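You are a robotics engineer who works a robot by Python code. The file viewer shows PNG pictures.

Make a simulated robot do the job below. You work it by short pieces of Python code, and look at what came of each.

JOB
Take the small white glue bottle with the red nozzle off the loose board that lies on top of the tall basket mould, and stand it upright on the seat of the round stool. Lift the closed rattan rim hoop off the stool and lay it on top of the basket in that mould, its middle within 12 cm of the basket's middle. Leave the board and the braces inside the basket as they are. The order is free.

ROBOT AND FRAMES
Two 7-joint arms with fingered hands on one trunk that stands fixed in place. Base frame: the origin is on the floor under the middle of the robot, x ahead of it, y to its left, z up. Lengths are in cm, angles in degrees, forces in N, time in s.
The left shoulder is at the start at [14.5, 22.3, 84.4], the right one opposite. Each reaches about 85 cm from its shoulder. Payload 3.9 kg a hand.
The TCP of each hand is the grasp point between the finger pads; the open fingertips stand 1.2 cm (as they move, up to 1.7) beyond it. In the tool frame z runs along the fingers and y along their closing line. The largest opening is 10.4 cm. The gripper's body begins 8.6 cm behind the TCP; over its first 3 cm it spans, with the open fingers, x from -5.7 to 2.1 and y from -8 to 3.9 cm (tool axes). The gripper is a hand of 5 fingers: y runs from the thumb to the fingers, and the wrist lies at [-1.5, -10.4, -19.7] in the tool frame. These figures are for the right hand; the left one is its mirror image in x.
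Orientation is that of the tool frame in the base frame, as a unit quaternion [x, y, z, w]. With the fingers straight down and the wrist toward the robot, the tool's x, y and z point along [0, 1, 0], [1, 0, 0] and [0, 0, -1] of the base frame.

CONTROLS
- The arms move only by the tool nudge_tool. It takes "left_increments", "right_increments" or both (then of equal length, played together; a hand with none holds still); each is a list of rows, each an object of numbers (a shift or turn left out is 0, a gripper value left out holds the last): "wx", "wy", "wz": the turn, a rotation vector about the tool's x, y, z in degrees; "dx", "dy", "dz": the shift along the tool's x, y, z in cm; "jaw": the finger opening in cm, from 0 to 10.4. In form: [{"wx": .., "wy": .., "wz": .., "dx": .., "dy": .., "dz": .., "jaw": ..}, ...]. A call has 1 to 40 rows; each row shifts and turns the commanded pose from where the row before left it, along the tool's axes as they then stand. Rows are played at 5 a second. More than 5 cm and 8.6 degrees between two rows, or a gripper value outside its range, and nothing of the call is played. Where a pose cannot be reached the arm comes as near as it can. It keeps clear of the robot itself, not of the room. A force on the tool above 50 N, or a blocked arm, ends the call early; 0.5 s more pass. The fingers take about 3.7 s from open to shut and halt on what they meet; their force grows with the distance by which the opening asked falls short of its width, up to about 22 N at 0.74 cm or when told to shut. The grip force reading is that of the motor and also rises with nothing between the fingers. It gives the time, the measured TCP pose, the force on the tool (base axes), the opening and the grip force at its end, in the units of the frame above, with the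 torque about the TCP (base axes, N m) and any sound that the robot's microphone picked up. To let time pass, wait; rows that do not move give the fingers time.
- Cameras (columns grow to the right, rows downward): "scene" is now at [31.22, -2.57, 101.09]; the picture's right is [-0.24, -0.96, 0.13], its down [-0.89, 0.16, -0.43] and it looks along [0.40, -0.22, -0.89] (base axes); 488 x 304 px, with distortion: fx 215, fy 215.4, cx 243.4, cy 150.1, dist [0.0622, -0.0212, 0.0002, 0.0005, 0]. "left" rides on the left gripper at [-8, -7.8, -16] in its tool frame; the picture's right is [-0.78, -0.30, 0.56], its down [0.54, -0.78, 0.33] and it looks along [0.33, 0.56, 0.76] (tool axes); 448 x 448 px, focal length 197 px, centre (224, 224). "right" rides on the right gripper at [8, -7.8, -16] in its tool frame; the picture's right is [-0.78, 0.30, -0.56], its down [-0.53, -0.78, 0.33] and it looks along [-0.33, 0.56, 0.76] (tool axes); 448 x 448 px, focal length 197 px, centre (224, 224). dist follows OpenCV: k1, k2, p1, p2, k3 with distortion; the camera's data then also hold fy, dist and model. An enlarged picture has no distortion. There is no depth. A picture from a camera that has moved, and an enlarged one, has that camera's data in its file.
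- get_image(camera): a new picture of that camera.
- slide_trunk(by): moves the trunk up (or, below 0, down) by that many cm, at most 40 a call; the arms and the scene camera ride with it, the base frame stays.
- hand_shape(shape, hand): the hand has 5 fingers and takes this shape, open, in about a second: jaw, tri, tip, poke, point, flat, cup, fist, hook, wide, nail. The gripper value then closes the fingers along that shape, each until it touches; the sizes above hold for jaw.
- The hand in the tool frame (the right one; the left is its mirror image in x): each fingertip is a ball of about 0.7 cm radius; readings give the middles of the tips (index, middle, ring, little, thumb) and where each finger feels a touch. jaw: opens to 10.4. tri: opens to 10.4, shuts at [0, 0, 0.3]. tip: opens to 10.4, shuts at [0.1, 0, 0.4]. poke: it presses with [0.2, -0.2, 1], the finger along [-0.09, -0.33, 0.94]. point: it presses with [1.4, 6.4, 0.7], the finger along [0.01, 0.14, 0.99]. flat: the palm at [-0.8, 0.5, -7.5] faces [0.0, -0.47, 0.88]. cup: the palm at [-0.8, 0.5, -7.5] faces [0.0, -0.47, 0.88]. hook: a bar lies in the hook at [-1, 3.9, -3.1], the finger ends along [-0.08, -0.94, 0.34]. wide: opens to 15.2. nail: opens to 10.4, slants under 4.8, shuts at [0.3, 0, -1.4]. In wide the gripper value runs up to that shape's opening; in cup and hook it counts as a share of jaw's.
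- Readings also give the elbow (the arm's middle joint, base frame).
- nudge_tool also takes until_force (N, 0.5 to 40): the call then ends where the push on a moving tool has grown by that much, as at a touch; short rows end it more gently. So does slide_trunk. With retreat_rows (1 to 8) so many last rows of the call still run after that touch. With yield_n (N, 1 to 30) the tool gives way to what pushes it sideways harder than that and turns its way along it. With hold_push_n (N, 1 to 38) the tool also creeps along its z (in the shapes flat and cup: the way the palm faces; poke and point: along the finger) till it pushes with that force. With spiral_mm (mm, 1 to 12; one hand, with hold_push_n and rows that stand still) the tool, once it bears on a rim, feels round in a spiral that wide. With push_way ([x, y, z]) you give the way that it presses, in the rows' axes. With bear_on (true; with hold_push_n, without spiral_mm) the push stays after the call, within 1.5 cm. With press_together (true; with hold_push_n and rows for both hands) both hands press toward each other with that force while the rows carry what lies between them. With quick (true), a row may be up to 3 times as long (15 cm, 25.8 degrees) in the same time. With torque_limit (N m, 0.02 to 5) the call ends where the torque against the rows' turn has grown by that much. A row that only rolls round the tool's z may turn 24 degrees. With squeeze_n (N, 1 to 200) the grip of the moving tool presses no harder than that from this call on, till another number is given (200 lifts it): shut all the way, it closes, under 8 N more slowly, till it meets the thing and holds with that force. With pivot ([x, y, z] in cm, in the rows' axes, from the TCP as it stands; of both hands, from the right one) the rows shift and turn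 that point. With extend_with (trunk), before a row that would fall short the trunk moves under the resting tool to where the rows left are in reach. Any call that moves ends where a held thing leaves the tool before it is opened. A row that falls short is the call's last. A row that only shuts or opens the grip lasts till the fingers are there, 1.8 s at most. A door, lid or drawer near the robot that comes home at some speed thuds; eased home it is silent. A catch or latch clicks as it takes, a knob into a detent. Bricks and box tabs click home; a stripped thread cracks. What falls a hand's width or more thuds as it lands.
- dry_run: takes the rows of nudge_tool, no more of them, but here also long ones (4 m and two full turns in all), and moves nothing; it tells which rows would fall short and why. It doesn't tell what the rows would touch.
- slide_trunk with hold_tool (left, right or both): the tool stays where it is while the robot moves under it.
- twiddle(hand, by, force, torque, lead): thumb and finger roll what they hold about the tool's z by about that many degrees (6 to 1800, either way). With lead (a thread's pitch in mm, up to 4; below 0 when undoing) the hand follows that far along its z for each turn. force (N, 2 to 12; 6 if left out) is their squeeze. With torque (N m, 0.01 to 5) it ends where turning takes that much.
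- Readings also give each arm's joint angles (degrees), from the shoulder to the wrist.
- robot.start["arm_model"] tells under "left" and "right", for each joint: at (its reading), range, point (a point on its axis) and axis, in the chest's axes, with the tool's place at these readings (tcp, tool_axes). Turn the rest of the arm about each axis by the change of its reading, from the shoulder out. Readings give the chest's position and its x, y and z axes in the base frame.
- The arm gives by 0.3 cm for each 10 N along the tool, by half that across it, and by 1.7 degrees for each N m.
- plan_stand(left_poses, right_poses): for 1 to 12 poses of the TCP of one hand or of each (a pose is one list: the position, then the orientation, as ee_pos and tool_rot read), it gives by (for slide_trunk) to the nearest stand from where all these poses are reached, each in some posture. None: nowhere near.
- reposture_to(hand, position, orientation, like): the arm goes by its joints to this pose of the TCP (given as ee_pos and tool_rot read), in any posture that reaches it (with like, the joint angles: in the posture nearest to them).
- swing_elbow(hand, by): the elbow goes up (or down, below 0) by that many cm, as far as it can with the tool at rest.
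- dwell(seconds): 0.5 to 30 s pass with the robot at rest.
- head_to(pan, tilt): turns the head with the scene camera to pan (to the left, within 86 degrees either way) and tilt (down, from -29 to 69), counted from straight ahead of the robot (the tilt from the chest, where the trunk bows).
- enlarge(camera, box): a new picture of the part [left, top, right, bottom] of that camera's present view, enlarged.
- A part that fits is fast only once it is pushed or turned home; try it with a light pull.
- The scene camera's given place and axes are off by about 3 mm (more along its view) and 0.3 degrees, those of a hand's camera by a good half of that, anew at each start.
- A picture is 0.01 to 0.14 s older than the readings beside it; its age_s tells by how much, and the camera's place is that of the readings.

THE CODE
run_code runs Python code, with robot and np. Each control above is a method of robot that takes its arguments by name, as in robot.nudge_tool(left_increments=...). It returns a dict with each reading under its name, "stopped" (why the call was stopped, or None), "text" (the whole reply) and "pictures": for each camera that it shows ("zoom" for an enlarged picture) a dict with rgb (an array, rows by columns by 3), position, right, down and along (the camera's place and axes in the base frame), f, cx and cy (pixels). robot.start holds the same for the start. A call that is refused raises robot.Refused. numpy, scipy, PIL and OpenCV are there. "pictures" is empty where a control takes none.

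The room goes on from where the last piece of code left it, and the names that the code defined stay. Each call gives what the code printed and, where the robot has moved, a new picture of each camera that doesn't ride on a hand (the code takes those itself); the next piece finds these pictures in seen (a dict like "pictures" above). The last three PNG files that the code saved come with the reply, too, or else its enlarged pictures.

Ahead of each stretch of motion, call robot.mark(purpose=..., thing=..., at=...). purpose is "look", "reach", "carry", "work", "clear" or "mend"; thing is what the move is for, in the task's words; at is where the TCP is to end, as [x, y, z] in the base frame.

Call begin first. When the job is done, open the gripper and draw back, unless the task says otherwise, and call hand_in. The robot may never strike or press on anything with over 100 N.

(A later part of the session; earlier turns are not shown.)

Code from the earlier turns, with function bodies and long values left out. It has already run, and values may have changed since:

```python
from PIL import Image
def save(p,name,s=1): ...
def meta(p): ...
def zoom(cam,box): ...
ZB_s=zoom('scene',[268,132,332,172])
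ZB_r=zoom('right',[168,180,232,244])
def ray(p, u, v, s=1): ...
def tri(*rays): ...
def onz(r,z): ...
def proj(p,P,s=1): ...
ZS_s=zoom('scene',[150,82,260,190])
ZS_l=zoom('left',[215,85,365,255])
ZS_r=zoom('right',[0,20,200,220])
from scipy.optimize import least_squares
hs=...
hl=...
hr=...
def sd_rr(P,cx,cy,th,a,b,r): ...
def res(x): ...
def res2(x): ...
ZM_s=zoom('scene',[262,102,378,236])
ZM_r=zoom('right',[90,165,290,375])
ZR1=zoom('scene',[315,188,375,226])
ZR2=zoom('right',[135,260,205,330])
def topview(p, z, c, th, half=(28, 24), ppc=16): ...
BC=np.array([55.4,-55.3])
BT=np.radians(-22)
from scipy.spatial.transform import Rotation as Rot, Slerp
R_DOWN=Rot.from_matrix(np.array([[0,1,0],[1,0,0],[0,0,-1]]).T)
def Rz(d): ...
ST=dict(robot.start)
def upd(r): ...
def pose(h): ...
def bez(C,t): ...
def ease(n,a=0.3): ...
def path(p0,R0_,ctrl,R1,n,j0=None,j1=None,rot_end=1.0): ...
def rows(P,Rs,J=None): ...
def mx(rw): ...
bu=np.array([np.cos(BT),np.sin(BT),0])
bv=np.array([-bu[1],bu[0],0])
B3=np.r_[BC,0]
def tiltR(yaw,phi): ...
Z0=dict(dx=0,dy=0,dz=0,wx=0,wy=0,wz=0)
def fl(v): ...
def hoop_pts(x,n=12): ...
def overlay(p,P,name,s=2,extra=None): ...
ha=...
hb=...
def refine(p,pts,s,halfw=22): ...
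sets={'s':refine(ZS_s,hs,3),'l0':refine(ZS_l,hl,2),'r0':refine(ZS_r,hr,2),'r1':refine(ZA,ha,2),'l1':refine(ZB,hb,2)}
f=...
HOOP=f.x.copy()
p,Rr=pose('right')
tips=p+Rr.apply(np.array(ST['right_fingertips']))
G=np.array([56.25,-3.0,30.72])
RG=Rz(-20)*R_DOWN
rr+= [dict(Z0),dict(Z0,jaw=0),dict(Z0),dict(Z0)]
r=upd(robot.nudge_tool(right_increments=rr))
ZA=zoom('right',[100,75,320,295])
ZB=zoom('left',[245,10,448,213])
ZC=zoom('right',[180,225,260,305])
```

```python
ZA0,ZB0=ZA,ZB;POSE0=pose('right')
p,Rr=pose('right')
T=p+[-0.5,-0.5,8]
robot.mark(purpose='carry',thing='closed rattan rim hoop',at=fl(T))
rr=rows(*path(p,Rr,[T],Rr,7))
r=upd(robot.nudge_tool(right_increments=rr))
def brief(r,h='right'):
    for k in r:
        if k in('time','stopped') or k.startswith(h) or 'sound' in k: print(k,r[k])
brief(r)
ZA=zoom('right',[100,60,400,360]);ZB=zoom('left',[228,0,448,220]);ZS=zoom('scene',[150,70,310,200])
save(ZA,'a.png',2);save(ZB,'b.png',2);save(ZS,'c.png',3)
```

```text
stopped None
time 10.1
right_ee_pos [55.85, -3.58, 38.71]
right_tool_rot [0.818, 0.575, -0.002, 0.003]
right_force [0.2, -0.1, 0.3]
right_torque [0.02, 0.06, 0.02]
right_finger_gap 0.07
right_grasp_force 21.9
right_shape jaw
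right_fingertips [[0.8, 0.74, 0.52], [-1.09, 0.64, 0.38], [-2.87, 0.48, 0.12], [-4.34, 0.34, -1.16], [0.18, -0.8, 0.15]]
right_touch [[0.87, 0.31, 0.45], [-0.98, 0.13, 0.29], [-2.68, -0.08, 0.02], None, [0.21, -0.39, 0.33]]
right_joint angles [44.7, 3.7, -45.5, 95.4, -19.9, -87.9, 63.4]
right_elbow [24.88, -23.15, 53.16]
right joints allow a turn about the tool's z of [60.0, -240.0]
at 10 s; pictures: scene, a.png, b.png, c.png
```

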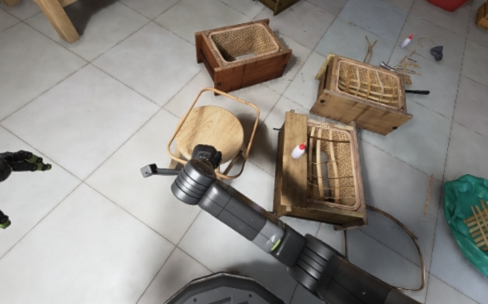

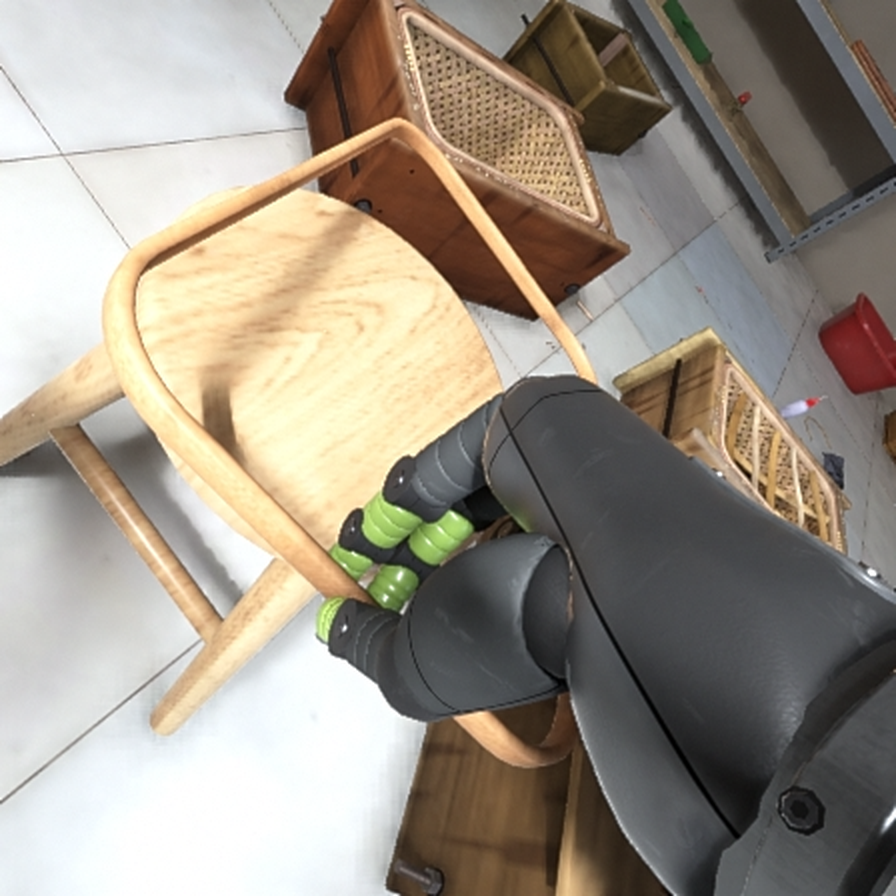

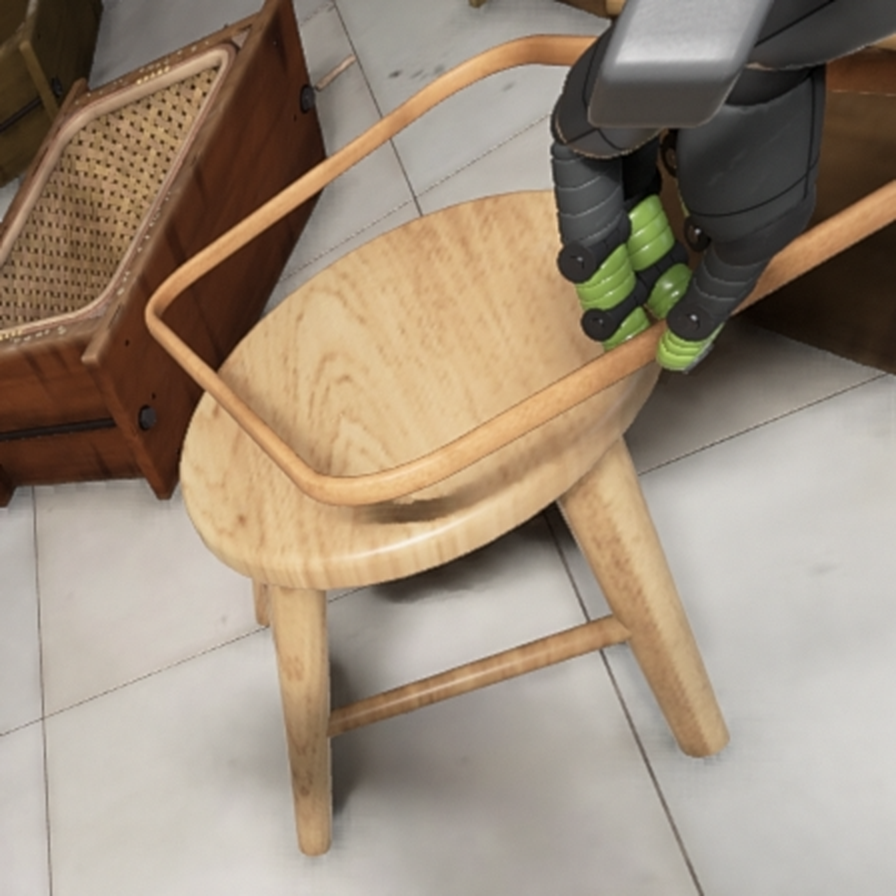

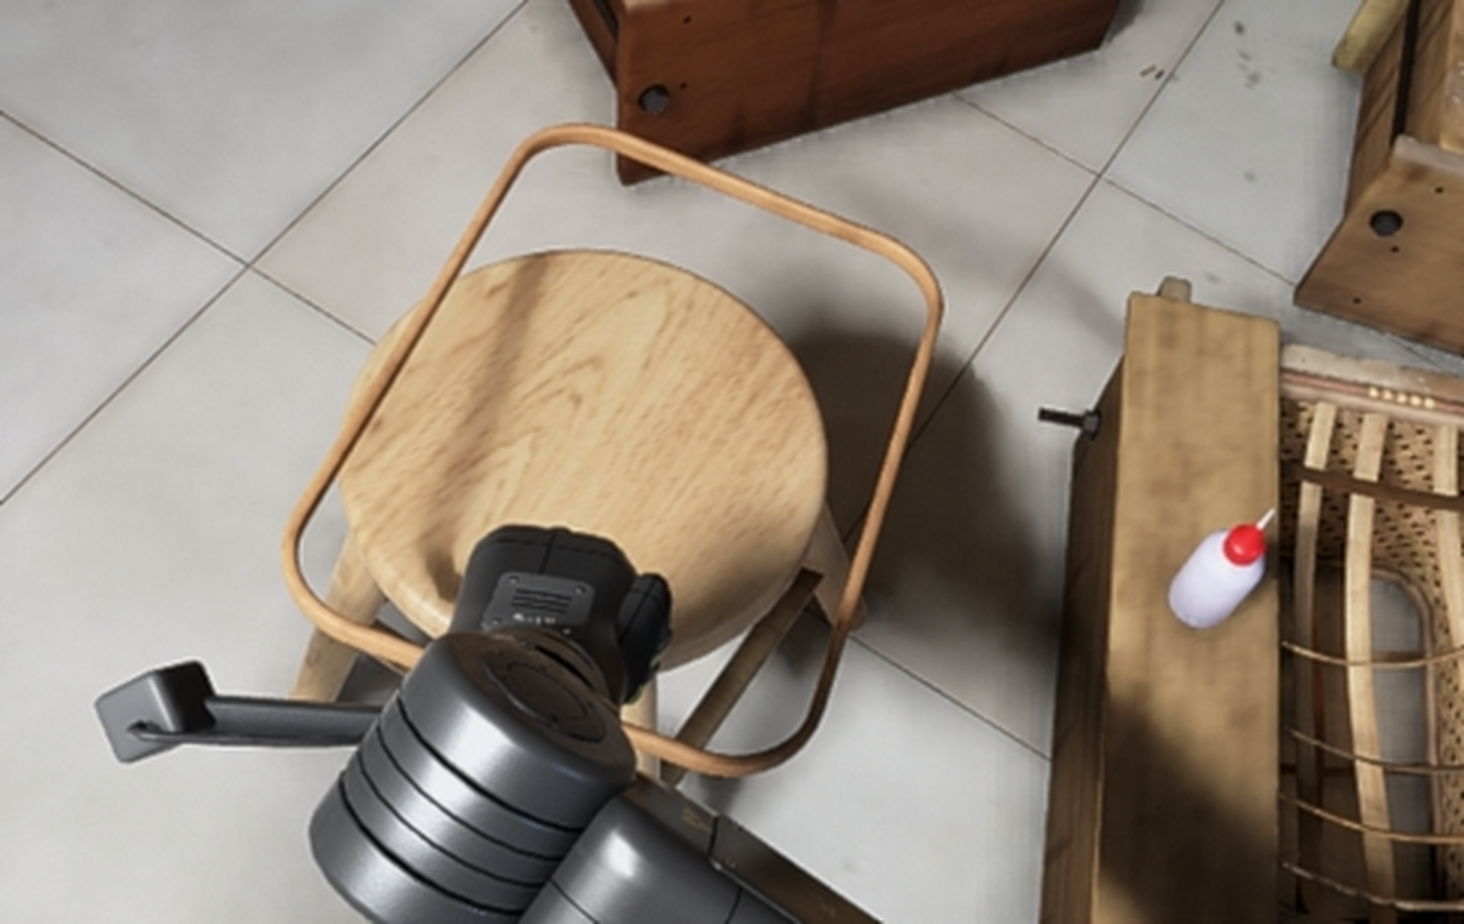

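```python
from scipy.spatial import cKDTree
def local_hoop(N=1500):
    a,b,r=HOOP[3:6];pts=[]
    for k,(su,sv) in enumerate([(1,1),(-1,1),(-1,-1),(1,-1)]):
        for t in np.linspace(0,np.pi/2,30)+k*np.pi/2: pts.append((su*(a-r)+r*np.cos(t),sv*(b-r)+r*np.sin(t)))
    pts=np.array(pts+[pts[0]]);L=np.r_[0,np.cumsum(np.linalg.norm(np.diff(pts,axis=0),axis=1))];s=np.linspace(0,L[-1],N,endpoint=False)
    return np.stack([np.interp(s,L,pts[:,0]),np.interp(s,L,pts[:,1]),np.zeros(N)],1)
LH=local_hoop();LT=np.roll(LH,-1,0)-np.roll(LH,1,0)
def hR(x): return Rot.from_euler('ZYX',x[3:6],degrees=True)
def fit6(rs,x0):
    O=np.array([r[0] for r in rs]);D=np.array([r[1] for r in rs])
    def f(x):
        P=hR(x).apply(LH)+x[:3];Tn=hR(x).apply(LT)
        dist=np.linalg.norm(np.cross(P[None]-O[:,None],D[:,None]),axis=2);k=dist.argmin(1)
        n=np.cross(D,Tn[k]);n/=np.linalg.norm(n,axis=1)[:,None]
        return ((P[k]-O)*n).sum(1)
    s=least_squares(f,x0,loss='soft_l1',f_scale=0.3);return s.x,s.fun
pa=[(400,128),(440,165),(500,248),(560,330),(330,160),(250,201),(170,240),(122,295),(135,375),(200,450),(270,522),(330,578),(480,724),(530,756)]
pb=[(560,50),(480,67),(400,120),(300,192),(200,265),(155,312),(200,372),(270,443),(330,490),(400,481),(500,431),(600,375),(800,257),(880,205)]
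ps=[(580,134),(660,160),(760,197),(860,236),(925,280),(922,365),(885,490),(845,620),(805,735),(730,767),(660,746),(400,652),(320,616),(291,550),(340,450),(420,322),(500,190)]
rs=[ray(ZA,*q,2) for q in pa]+[ray(ZB,*q,2) for q in pb]+[ray(ZS,*q,3) for q in ps]
X,fun=fit6(rs,np.array([71,-13,36,-31,8,0.]));print(X.round(2),fun.std(),np.abs(fun).max())
p,Rr=pose('right')
Hp=Rr.inv().apply(X[:3]-p);HR=Rr.inv()*hR(X);print(Hp, Rr.inv().apply(hR(X).apply([-HOOP[3],0,0])+X[:3]-p))
r=robot.get_image(camera='right');print(r.get('time'))
overlay(r['pictures']['right'],hR(X).apply(LH[::15])+X[:3],'a.png')
ZM2=zoom('scene',[262,102,378,236])
Image.fromarray(topview(ZM2,21.6,BC,BT)).save('b.png')
```

```text
[ 70.76 -12.    35.53 -29.64  10.65   4.92] 0.13236439974638556 0.24647099263838612
[-2.85698662 16.87340884  3.24209641] [ 0.09716325 -0.26729105 -0.09614805]
None
at 10 s; pictures: a.png, b.png
```

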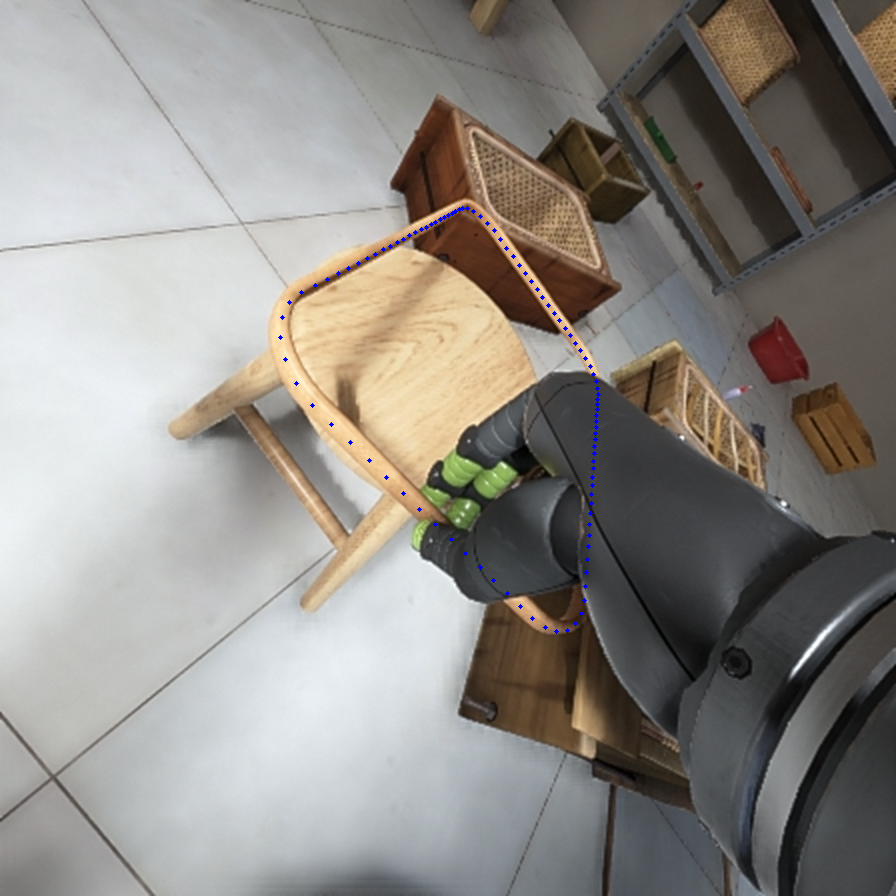

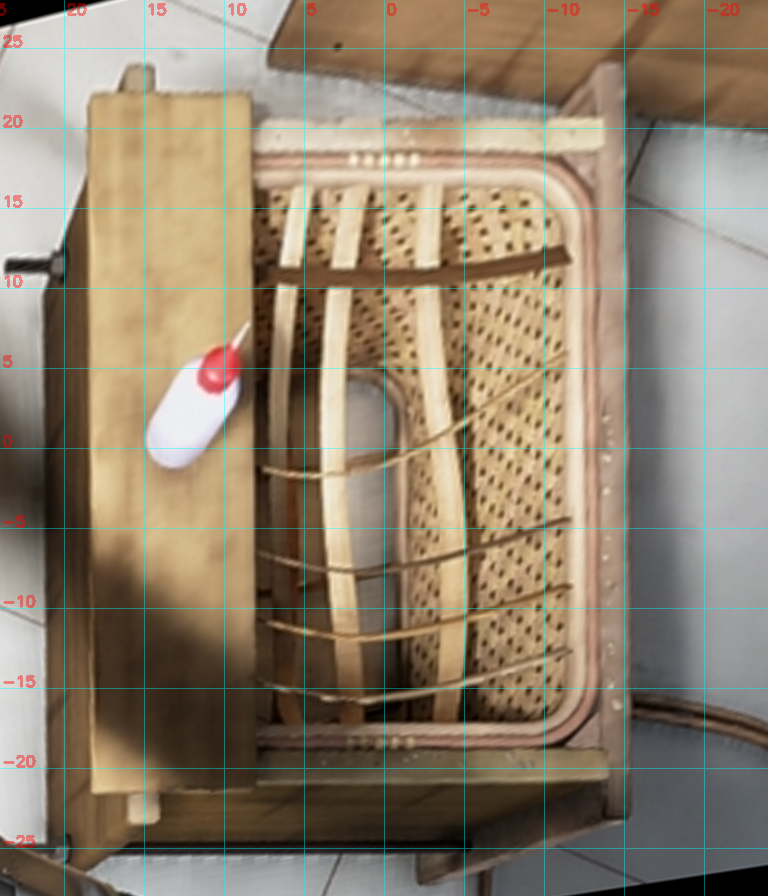

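```python
def hand_for(u,v,z,yaw=-22,pitch=0,roll=3.8):
    c=B3+u*bu+v*bv+[0,0,z];Rh=hR([0,0,0,yaw,pitch,roll])*HR.inv()
    return c-Rh.apply(Hp),Rh
BOT=np.array([60.1,-42.4])
def bottle_clear(Pts):
    rad=np.hypot(*(Pts[:,:2]-BOT).T);z=Pts[:,2]
    d1=np.hypot(np.maximum(rad-1.95,0),np.maximum(z-30.3,0));d2=np.hypot(np.maximum(rad-1.2,0),np.maximum(z-32,0));d3=np.hypot(np.maximum(rad-.3,0),np.maximum(z-35.2,0))
    return np.minimum(np.minimum(d1,d2),d3).min()-0.45
T,RT=hand_for(-0.3,-4.5,28.5)
p,Rr=pose('right')
P,Rs,_=path(p,Rr,[p+[-3,-10,10],T+[0,0,25]-2*bv,T+[0,0,14]-1*bv,T],RT,28,rot_end=0.5)
for i in range(0,len(P)):
    pts=P[i]+Rs[i].apply(Hp+HR.apply(LH[::5]))
    print(i,P[i].round(1),round(pts[:,2].min(),1),round(bottle_clear(pts),1))
rr=rows(P,Rs);print(mx(rr));print(robot.dry_run(right_increments=rr)['text'])
```

```text
0 [55.8 -3.6 38.7] 31.5 17.5
1 [55.8 -3.8 38.9] 31.8 17.3
2 [55.6 -4.4 39.5] 32.5 16.9
3 [55.2 -5.5 40.3] 33.6 16.2
4 [54.7 -7.  41.2] 34.9 15.4
5 [54.  -9.  42.3] 36.4 14.1
6 [ 53.2 -11.3  43.3] 37.9 12.4
7 [ 52.3 -13.8  44.2] 39.4 10.7
8 [ 51.3 -16.6  45.1] 40.8 9.3
9 [ 50.2 -19.4  45.8] 42.1 8.6
10 [ 49.1 -22.2  46.4] 43.3 8.7
11 [ 48.1 -25.1  46.9] 44.4 9.5
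12 [ 47.  -27.9  47.2] 45.3 10.8
13 [ 45.9 -30.8  47.5] 46.2 12.5
14 [ 44.7 -33.7  47.6] 46.8 14.5
15 [ 43.6 -36.6  47.5] 46.8 16.6
16 [ 42.5 -39.4  47.3] 46.5 14.7
17 [ 41.4 -42.3  46.8] 46.0 12.9
18 [ 40.3 -45.   45.9] 45.2 11.3
19 [ 39.3 -47.7  44.7] 43.9 9.9
20 [ 38.4 -50.   42.9] 42.1 8.5
21 [ 37.7 -51.7  40.5] 39.7 7.2
22 [ 37.3 -52.7  37.8] 37.0 6.1
23 [ 37.2 -53.   35.2] 34.4 5.6
24 [ 37.2 -53.1  32.9] 32.1 5.0
25 [ 37.2 -53.   31. ] 30.2 4.1
26 [ 37.2 -53.   29.6] 28.8 3.8
27 [ 37.3 -52.9  28.7] 28.0 3.7
28 [ 37.3 -52.9  28.5] 27.7 3.7
(np.float64(3.088345842032592), np.float64(1.205620388016062))
every row is in reach
right fingertips at the last pose, as now bent (base frame): [[38.3, -52.2, 27.9], [37.7, -54.0, 28.0], [37.1, -55.6, 28.4], [36.5, -56.9, 29.7], [36.6, -52.4, 27.9]]
at 10 s; pictures: scene
```

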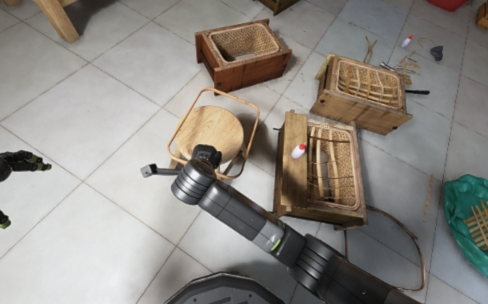

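```python
robot.mark(purpose='carry',thing='closed rattan rim hoop',at=fl(T))
r=upd(robot.nudge_tool(right_increments=rr));brief(r)
p,Rr=pose('right');pts=p+Rr.apply(Hp+HR.apply(LH[::15]))
ZA=zoom('right',[100,60,400,360]);ZS=zoom('scene',[262,102,398,246])
overlay(ZA,pts,'a.png');overlay(ZS,pts,'b.png',3)
```

```text
stopped None
time 16.7
right_ee_pos [37.33, -52.64, 28.4]
right_tool_rot [0.775, 0.624, 0.036, 0.089]
right_force [-0.1, -0.1, 0.0]
right_torque [0.02, 0.03, -0.03]
right_finger_gap 0.07
right_grasp_force 21.9
right_shape jaw
right_fingertips [[0.25, 0.63, 0.39], [-1.09, 0.64, 0.38], [-2.65, 0.47, -0.1], [-4.34, 0.34, -1.16], [-0.17, -1.03, 0.36]]
right_touch [[0.29, 0.28, 0.31], [-1.02, 0.06, 0.35], [-2.57, -0.13, -0.2], None, [-0.25, -0.5, 0.46]]
right_joint angles [-11.9, 45.7, 5.2, 87.4, -6.8, -7.5, 58.1]
right_elbow [0.94, -45.84, 66.05]
right joints allow a turn about the tool's z of [280.0, -280.0]
at 17 s; pictures: scene, a.png, b.png
```

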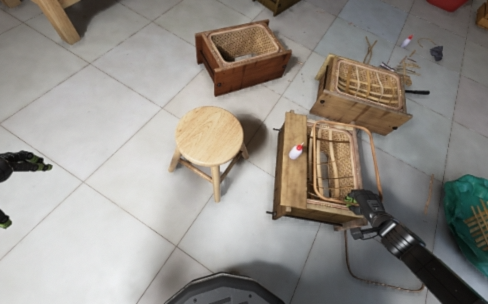

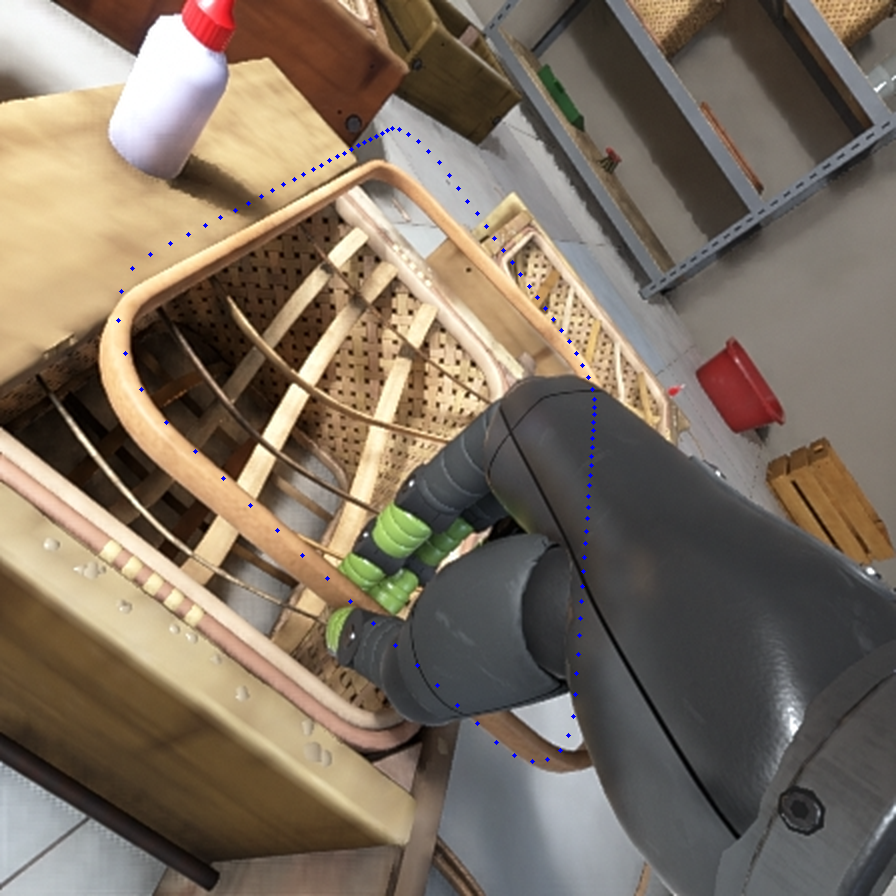

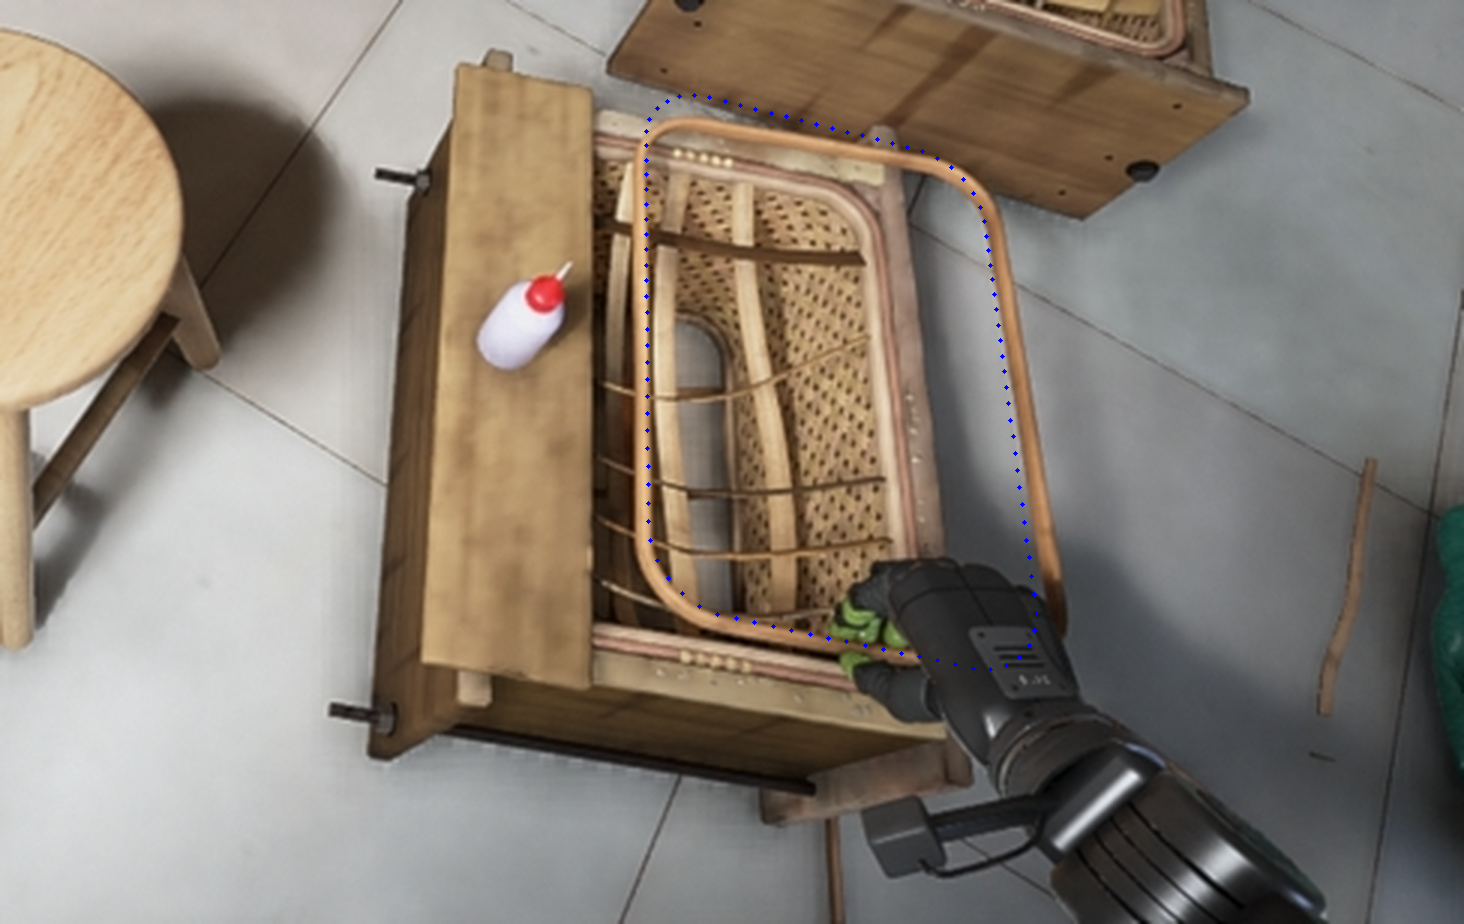

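```python
pa=[(375,169),(420,195),(480,260),(550,335),(330,191),(250,237),(170,282),(122,325),(120,395),(170,455),(250,523),(320,578),(500,724),(555,760)]
ps=[(700,127),(780,137),(860,151),(940,168),(990,215),(1012,330),(1033,460),(1053,590),(800,640),(720,624),(665,592),(642,520),(640,400),(640,280),(641,170)]
rs=[ray(ZA,*q,2) for q in pa]+[ray(ZS,*q,3) for q in ps]
X,fun=fit6(rs,np.r_[p+Rr.apply(Hp),-22,2,0.]);print(X.round(2),fun.std(),np.abs(fun).max())
def uvz(P): P=np.array(P);return np.round([(P-B3)@bu,(P-B3)@bv,P[2]],2)
print(uvz(X[:3]))
Hp=Rr.inv().apply(X[:3]-p);HR=Rr.inv()*hR(X);print(Hp, Rr.inv().apply(hR(X).apply([-HOOP[3],0,0])+X[:3]-p))
for a,b,c in [((63,301),(326,433),(52,543)),((192,331),(429,571),(124,606)),((411,368),(618,784),(242,694)),((202,276),(495,523),(153,584))]:
    t=tri(ray(ZR1,*a,2),ray(ZR2,*b,2),ray(ZA,*c,2));t2=tri(ray(ZR2,*b,2),ray(ZA,*c,2));print(t,uvz(t[0]),t2,uvz(t2[0]))
t=tri(ray(ZS,703,158,3),ray(ZA,413,265,2));print('far lash',t,uvz(t[0]))
ZBo=zoom('right',[115,30,215,130]);save(ZBo,'a.png',2)
overlay(ZA,hR(X).apply(LH[::15])+X[:3],'b.png')
```

```text
[ 53.   -59.56  27.77 -22.68   2.74  -2.71] 0.12130197095309445 0.30930812523195783
[-0.63 -4.85 27.77]
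[-3.29164703 16.36712997  3.88218904] [-0.25082961 -0.5698222  -0.30917723]
(array([ 38.68, -44.31,  22.5 ]), [0.29, 0.22, 0.1]) [-19.62   3.93  22.5 ] (array([ 38.76, -44.38,  22.62]), [0.08, 0.08]) [-19.52   3.89  22.62]
(array([ 37.34, -47.13,  22.48]), [0.27, 0.22, 0.08]) [-19.81   0.81  22.48] (array([ 37.46, -47.22,  22.47]), [0.09, 0.09]) [-19.66   0.77  22.47]
(array([ 35.4 , -52.04,  22.55]), [0.29, 0.25, 0.1]) [-19.76  -4.47  22.55] (array([ 35.66, -52.42,  21.94]), [0.1, 0.1]) [-19.38  -4.72  21.94]
(array([ 38.49, -47.92,  22.42]), [0.28, 0.25, 0.06]) [-18.44   0.51  22.42] (array([ 38.71, -48.1 ,  22.13]), [0.1, 0.1]) [-18.17   0.42  22.13]
far lash (array([ 71.61, -61.4 ,  22.51]), [0.04, 0.04]) [17.31  0.42 22.51]
at 17 s; pictures: a.png, b.png
```

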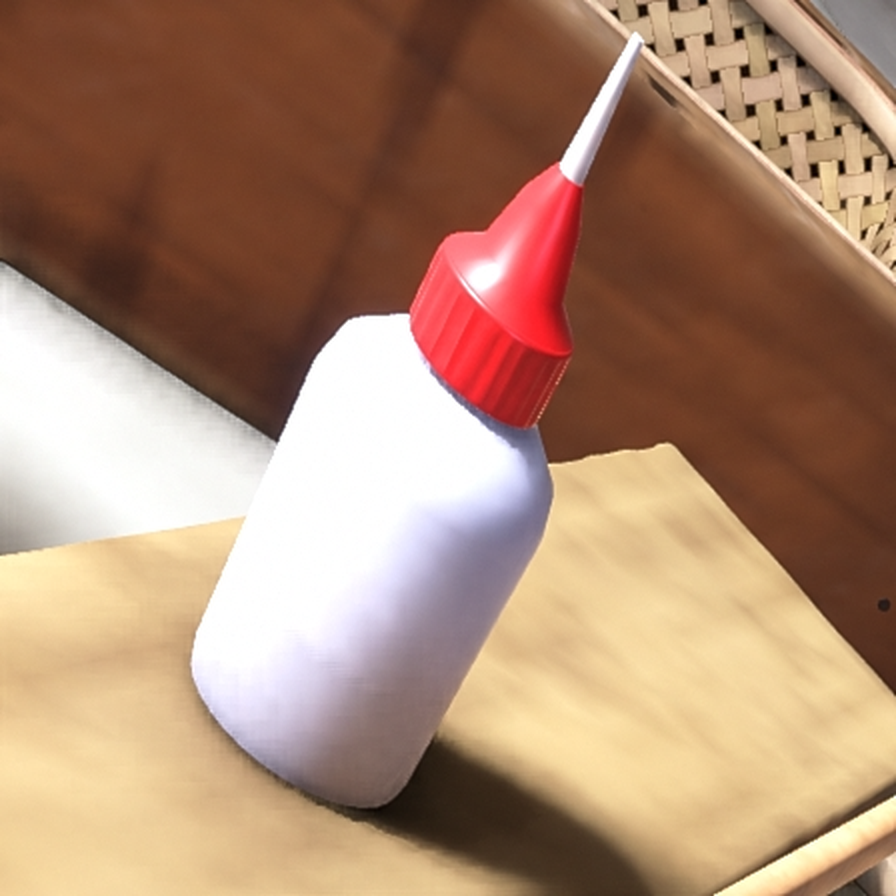

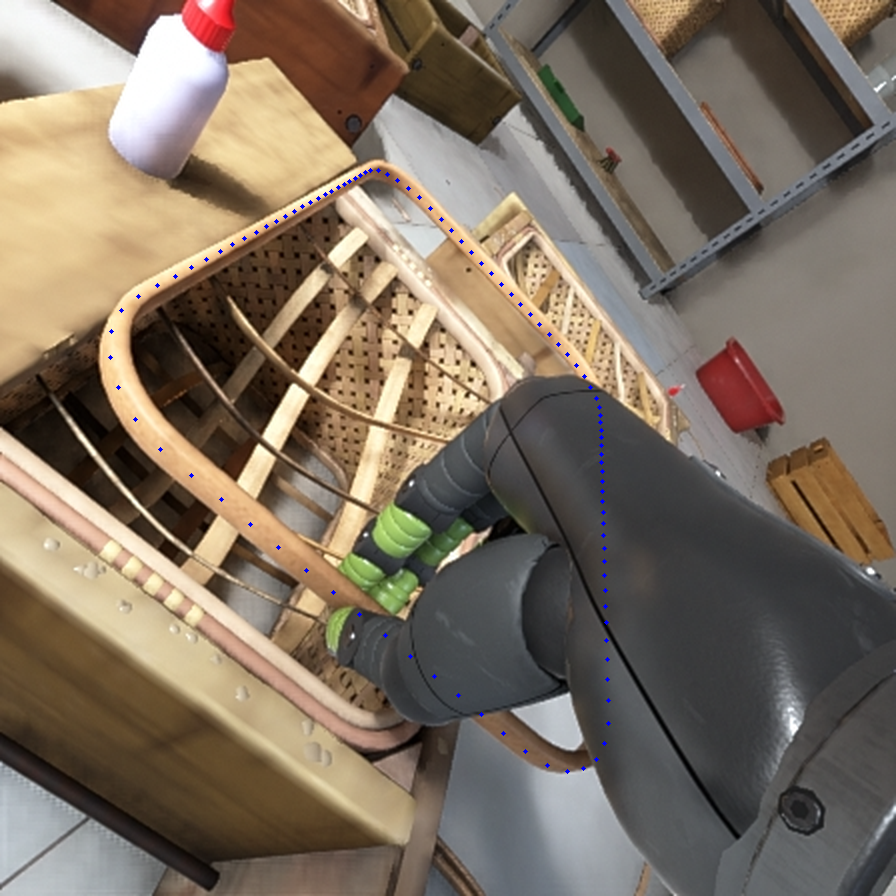

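```python
for nm,a,b,c in [('tip',(582,151),(624,275),(637,38)),('cone',(552,187),(570,320),(571,174)),('cap',(524,219),(522,358),(510,294)),('bottom',(425,340),(350,508),(300,725))]:
    t=tri(ray(ZB_s,*a,2),ray(ZB_r,*b,2),ray(ZBo,*c,2));t2=tri(ray(ZB_r,*b,2),ray(ZBo,*c,2));print(nm,t,uvz(t[0]),t2,uvz(t2[0]))
for nm,a,b,c in [('board far-left',(502,67),(592,44),(270,58)),('board far-right',(648,92),(664,138),(357,157))]:
    t=tri(ray(ZM_s,*a,3),ray(ZM_r,*b,2),ray(ZA,*c,2));t2=tri(ray(ZM_r,*b,2),ray(ZA,*c,2));print(nm,t,uvz(t[0]),t2,uvz(t2[0]))
X2,fun=fit6([ray(ZA,*q,2) for q in pa],X);print(X2.round(2),uvz(X2[:3]),fun.std(),Rr.inv().apply(hR(X2).apply([-HOOP[3],0,0])+X2[:3]-p))
def circ(c,z,r,n=36):
    t=np.linspace(0,2*np.pi,n,endpoint=False);return np.stack([c[0]+r*np.cos(t),c[1]+r*np.sin(t),np.full(n,z)],1)
BOT=tri(ray(ZB_r,570,320,2),ray(ZBo,571,174,2))[0][:2]
mdl=np.vstack([circ(BOT,24.0,1.85),circ(BOT,29.4,1.85)])
overlay(ZBo,mdl,'a.png');overlay(ZB_r,mdl,'b.png')
Image.fromarray(topview(ZA,22.4,BC,BT)).save('c.png')
```

```text
tip (array([ 59.94, -42.05,  35.05]), [0.16, 0.54, 0.67]) [-0.75 13.99 35.05] (array([ 60.21, -42.01,  34.88]), [0.6, 0.6]) [-0.52 14.12 34.88]
cone (array([ 59.89, -42.03,  33.3 ]), [0.12, 0.53, 0.62]) [-0.81 13.99 33.3 ] (array([ 60.11, -42.  ,  33.15]), [0.57, 0.57]) [-0.62 14.1  33.15]
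cap (array([ 59.9 , -42.01,  31.59]), [0.11, 0.53, 0.61]) [-0.81 14.01 31.59] (array([ 60.13, -41.99,  31.43]), [0.56, 0.56]) [-0.6  14.11 31.43]
bottom (array([ 59.98, -42.14,  24.12]), [0.15, 0.56, 0.7]) [-0.68 13.92 24.12] (array([ 60.25, -42.1 ,  23.85]), [0.62, 0.62]) [-0.45 14.06 23.85]
board far-left (array([ 81.69, -45.7 ,  23.49]), [0.39, 0.27, 0.16]) [20.78 18.75 23.49] (array([ 82.15, -45.9 ,  23.39]), [0.01, 0.01]) [21.28 18.74 23.39]
board far-right (array([ 77.96, -54.55,  23.76]), [0.15, 0.28, 0.16]) [20.64  9.15 23.76] (array([ 78.48, -54.73,  23.52]), [0.18, 0.18]) [21.19  9.17 23.52]
[ 53.44 -59.69  27.51 -22.24   2.2   -2.7 ] [-0.18 -4.81 27.51] 0.050013539885412676 [-0.38936617 -0.23100403  0.19587593]
at 17 s; pictures: a.png, b.png, c.png
```

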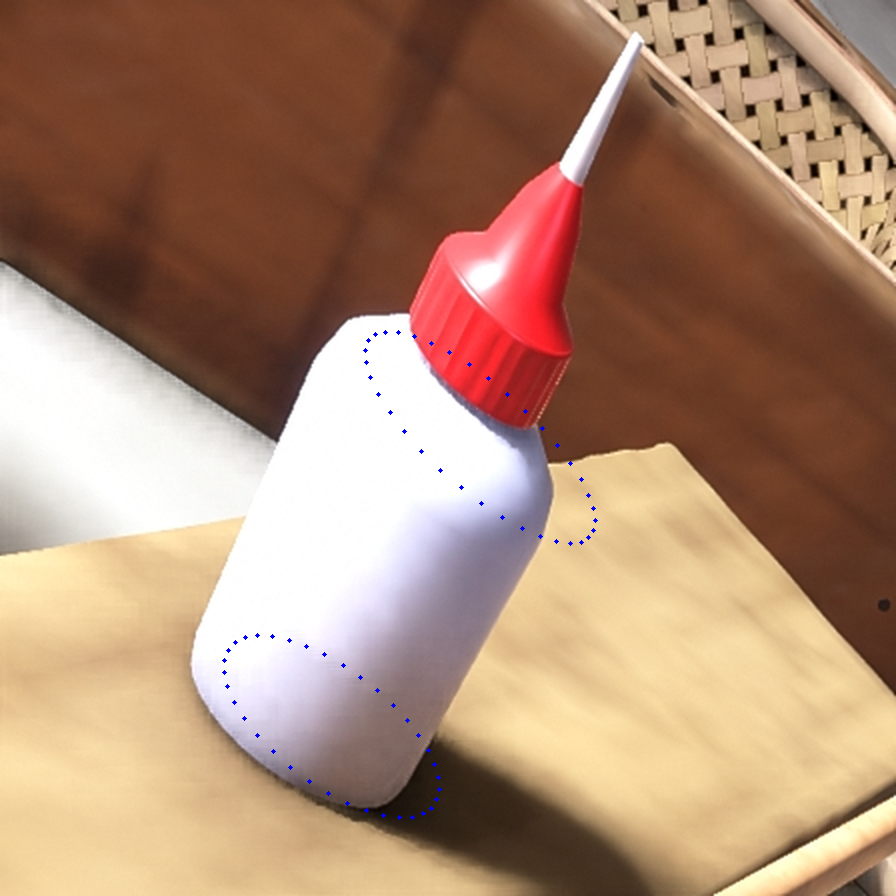

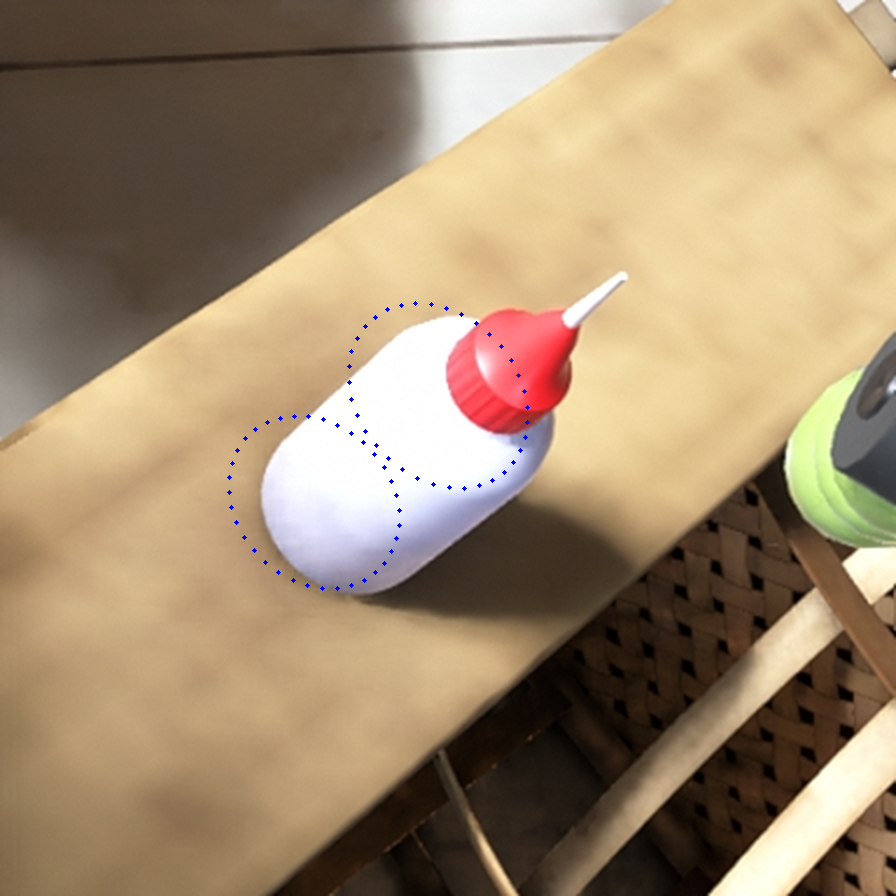

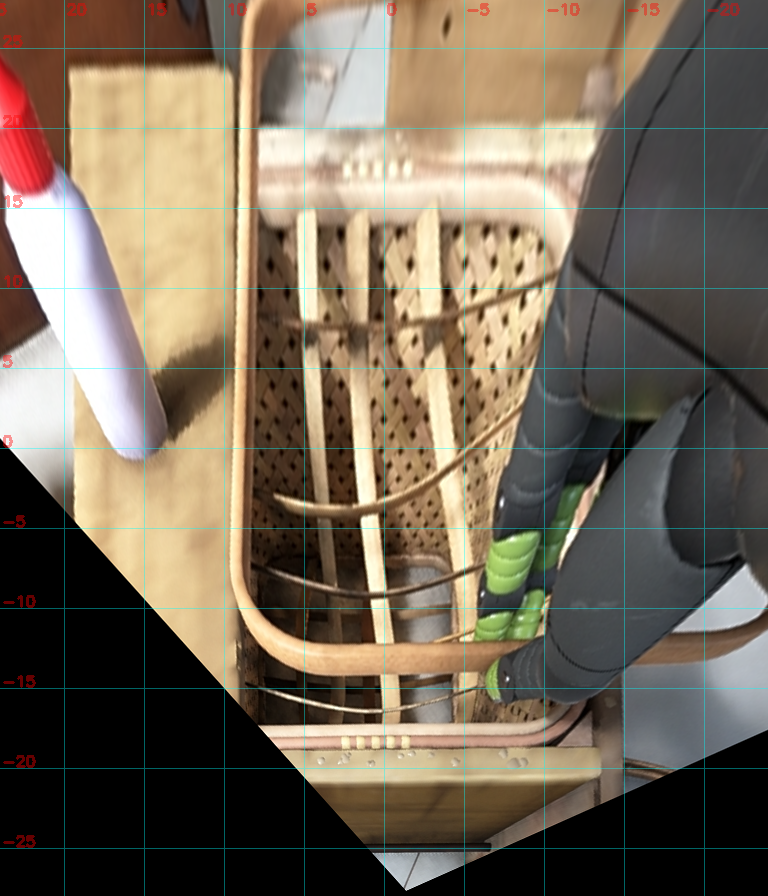

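```python
ZM3=zoom('scene',[262,102,378,236]);ZB_s2=zoom('scene',[268,132,332,172])
c=B3+14*bv
ims=[topview(z,23.7,c[:2],BT,half=(24,8),ppc=20) for z in (ZM_s,ZM2,ZM3)]
Image.fromarray(np.hstack(ims)).save('a.png');save(ZB_s2,'b.png',2);print(meta(ZB_s2))
```

```text
{'position': array([ 31.17,  -2.43, 101.2 ]), 'right': array([-0.2379, -0.9625,  0.1304]), 'down': array([-0.8855,  0.1598, -0.4364]), 'along': array([ 0.3992, -0.2193, -0.8903]), 'f': 1661.7, 'cx': -190.1, 'cy': 139.4, 'age_s': 0.041}
at 17 s; pictures: a.png, b.png
```

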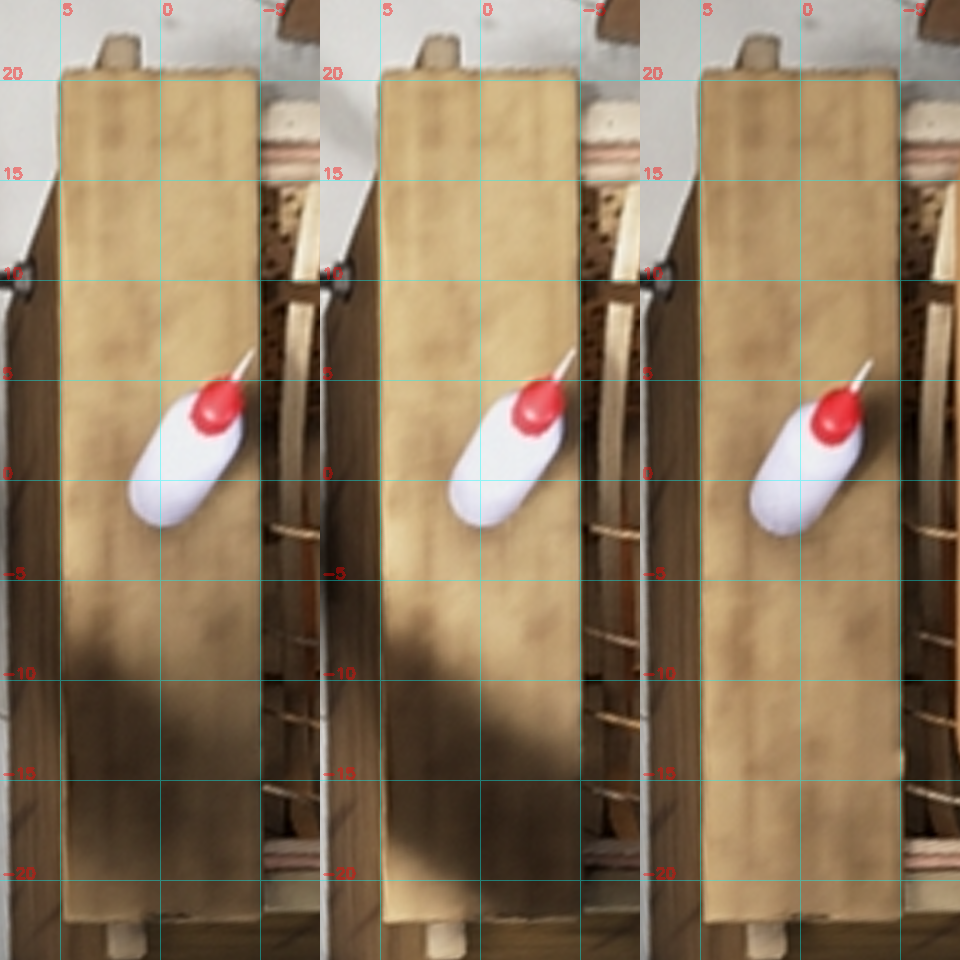

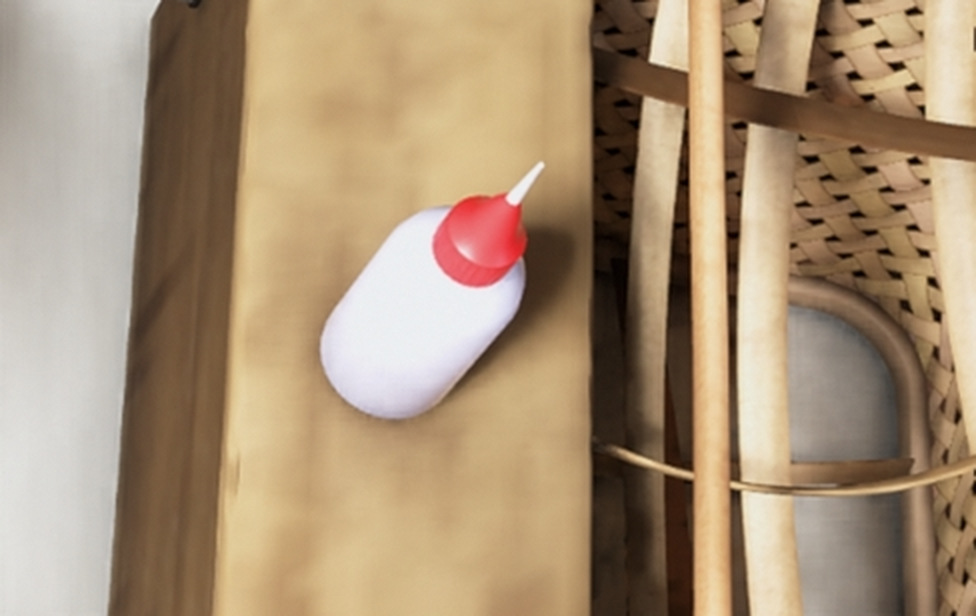

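```python
for nm,a,c in [('tip',(541,164),(637,38)),('cone',(513,200),(571,174)),('cap',(485,232),(510,294))]:
    t=tri(ray(ZB_s2,*a,2),ray(ZBo,*c,2));print(nm,t,uvz(t[0]))
BOT=t[0][:2]
Xm=0.7*X2+0.3*X
p,Rr=pose('right')
Hp=Rr.inv().apply(Xm[:3]-p);HR=Rr.inv()*hR(Xm)
T,RT=hand_for(-0.4,-0.8,23.9,yaw=-22,pitch=0.3,roll=3.0)
P,Rs,_=path(p,Rr,[T+[0,0,2.5],T],RT,12,rot_end=0.7)
for i in range(0,len(P),2):
    pts=P[i]+Rs[i].apply(Hp+HR.apply(LH[::5]))
    print(i,P[i].round(1),round(pts[:,2].min(),1),round(bottle_clear(pts),1))
rr=rows(P,Rs);d=robot.dry_run(right_increments=rr)['text'];print(d)
if 'every row is in reach' in d and bottle_clear(pts)>0.8:
    robot.mark(purpose='carry',thing='closed rattan rim hoop',at=fl(T))
    r=upd(robot.nudge_tool(right_increments=rr,until_force=4));brief(r)
    p,Rr=pose('right');pts=p+Rr.apply(Hp+HR.apply(LH[::15]))
    ZA=zoom('right',[80,20,400,340]);ZS=zoom('scene',[262,102,398,246])
    overlay(ZA,pts,'a.png');overlay(ZS,pts,'b.png',3)
```

```text
tip (array([ 60.04, -41.43,  34.68]), [0.03, 0.03]) [-0.89 14.6  34.68]
cone (array([ 60.  , -41.42,  32.93]), [0.06, 0.06]) [-0.93 14.59 32.93]
cap (array([ 60.02, -41.39,  31.19]), [0.09, 0.09]) [-0.93 14.63 31.19]
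0 [ 37.3 -52.6  28.4] 26.4 4.9
2 [ 37.5 -52.2  28.2] 26.5 4.4
4 [ 37.9 -51.2  27.6] 26.5 3.3
6 [ 38.2 -50.2  26.8] 25.9 2.2
8 [ 38.5 -49.4  25.8] 24.9 1.4
10 [ 38.7 -49.   24.7] 23.7 1.0
12 [ 38.7 -49.   24.1] 23.2 0.9
every row is in reach
right fingertips at the last pose, as now bent (base frame): [[39.5, -48.9, 23.8], [39.1, -50.3, 23.7], [38.4, -51.8, 24.1], [37.7, -53.3, 25.1], [37.7, -49.1, 23.5]]
stopped None
time 19.9
right_ee_pos [38.55, -49.04, 24.1]
right_tool_rot [0.775, 0.621, 0.089, 0.08]
right_force [0.2, -0.6, -0.2]
right_torque [-0.01, 0.04, -0.02]
right_finger_gap 0.01
right_grasp_force 22.0
right_shape jaw
right_fingertips [[0.6, 0.69, 0.4], [-1.09, 0.64, 0.38], [-2.63, 0.65, -0.12], [-4.34, 0.34, -1.16], [-0.03, -1.0, 0.32]]
right_touch [[0.72, 0.34, 0.33], [-1.0, 0.08, 0.28], [-2.57, 0.04, -0.15], None, [-0.09, -0.53, 0.46]]
right_joint angles [-3.7, 37.1, 2.2, 78.2, -9.3, 1.1, 55.3]
right_elbow [2.5, -42.03, 61.24]
right joints allow a turn about the tool's z of [270.0, -270.0]
at 20 s; pictures: scene, a.png, b.png
```

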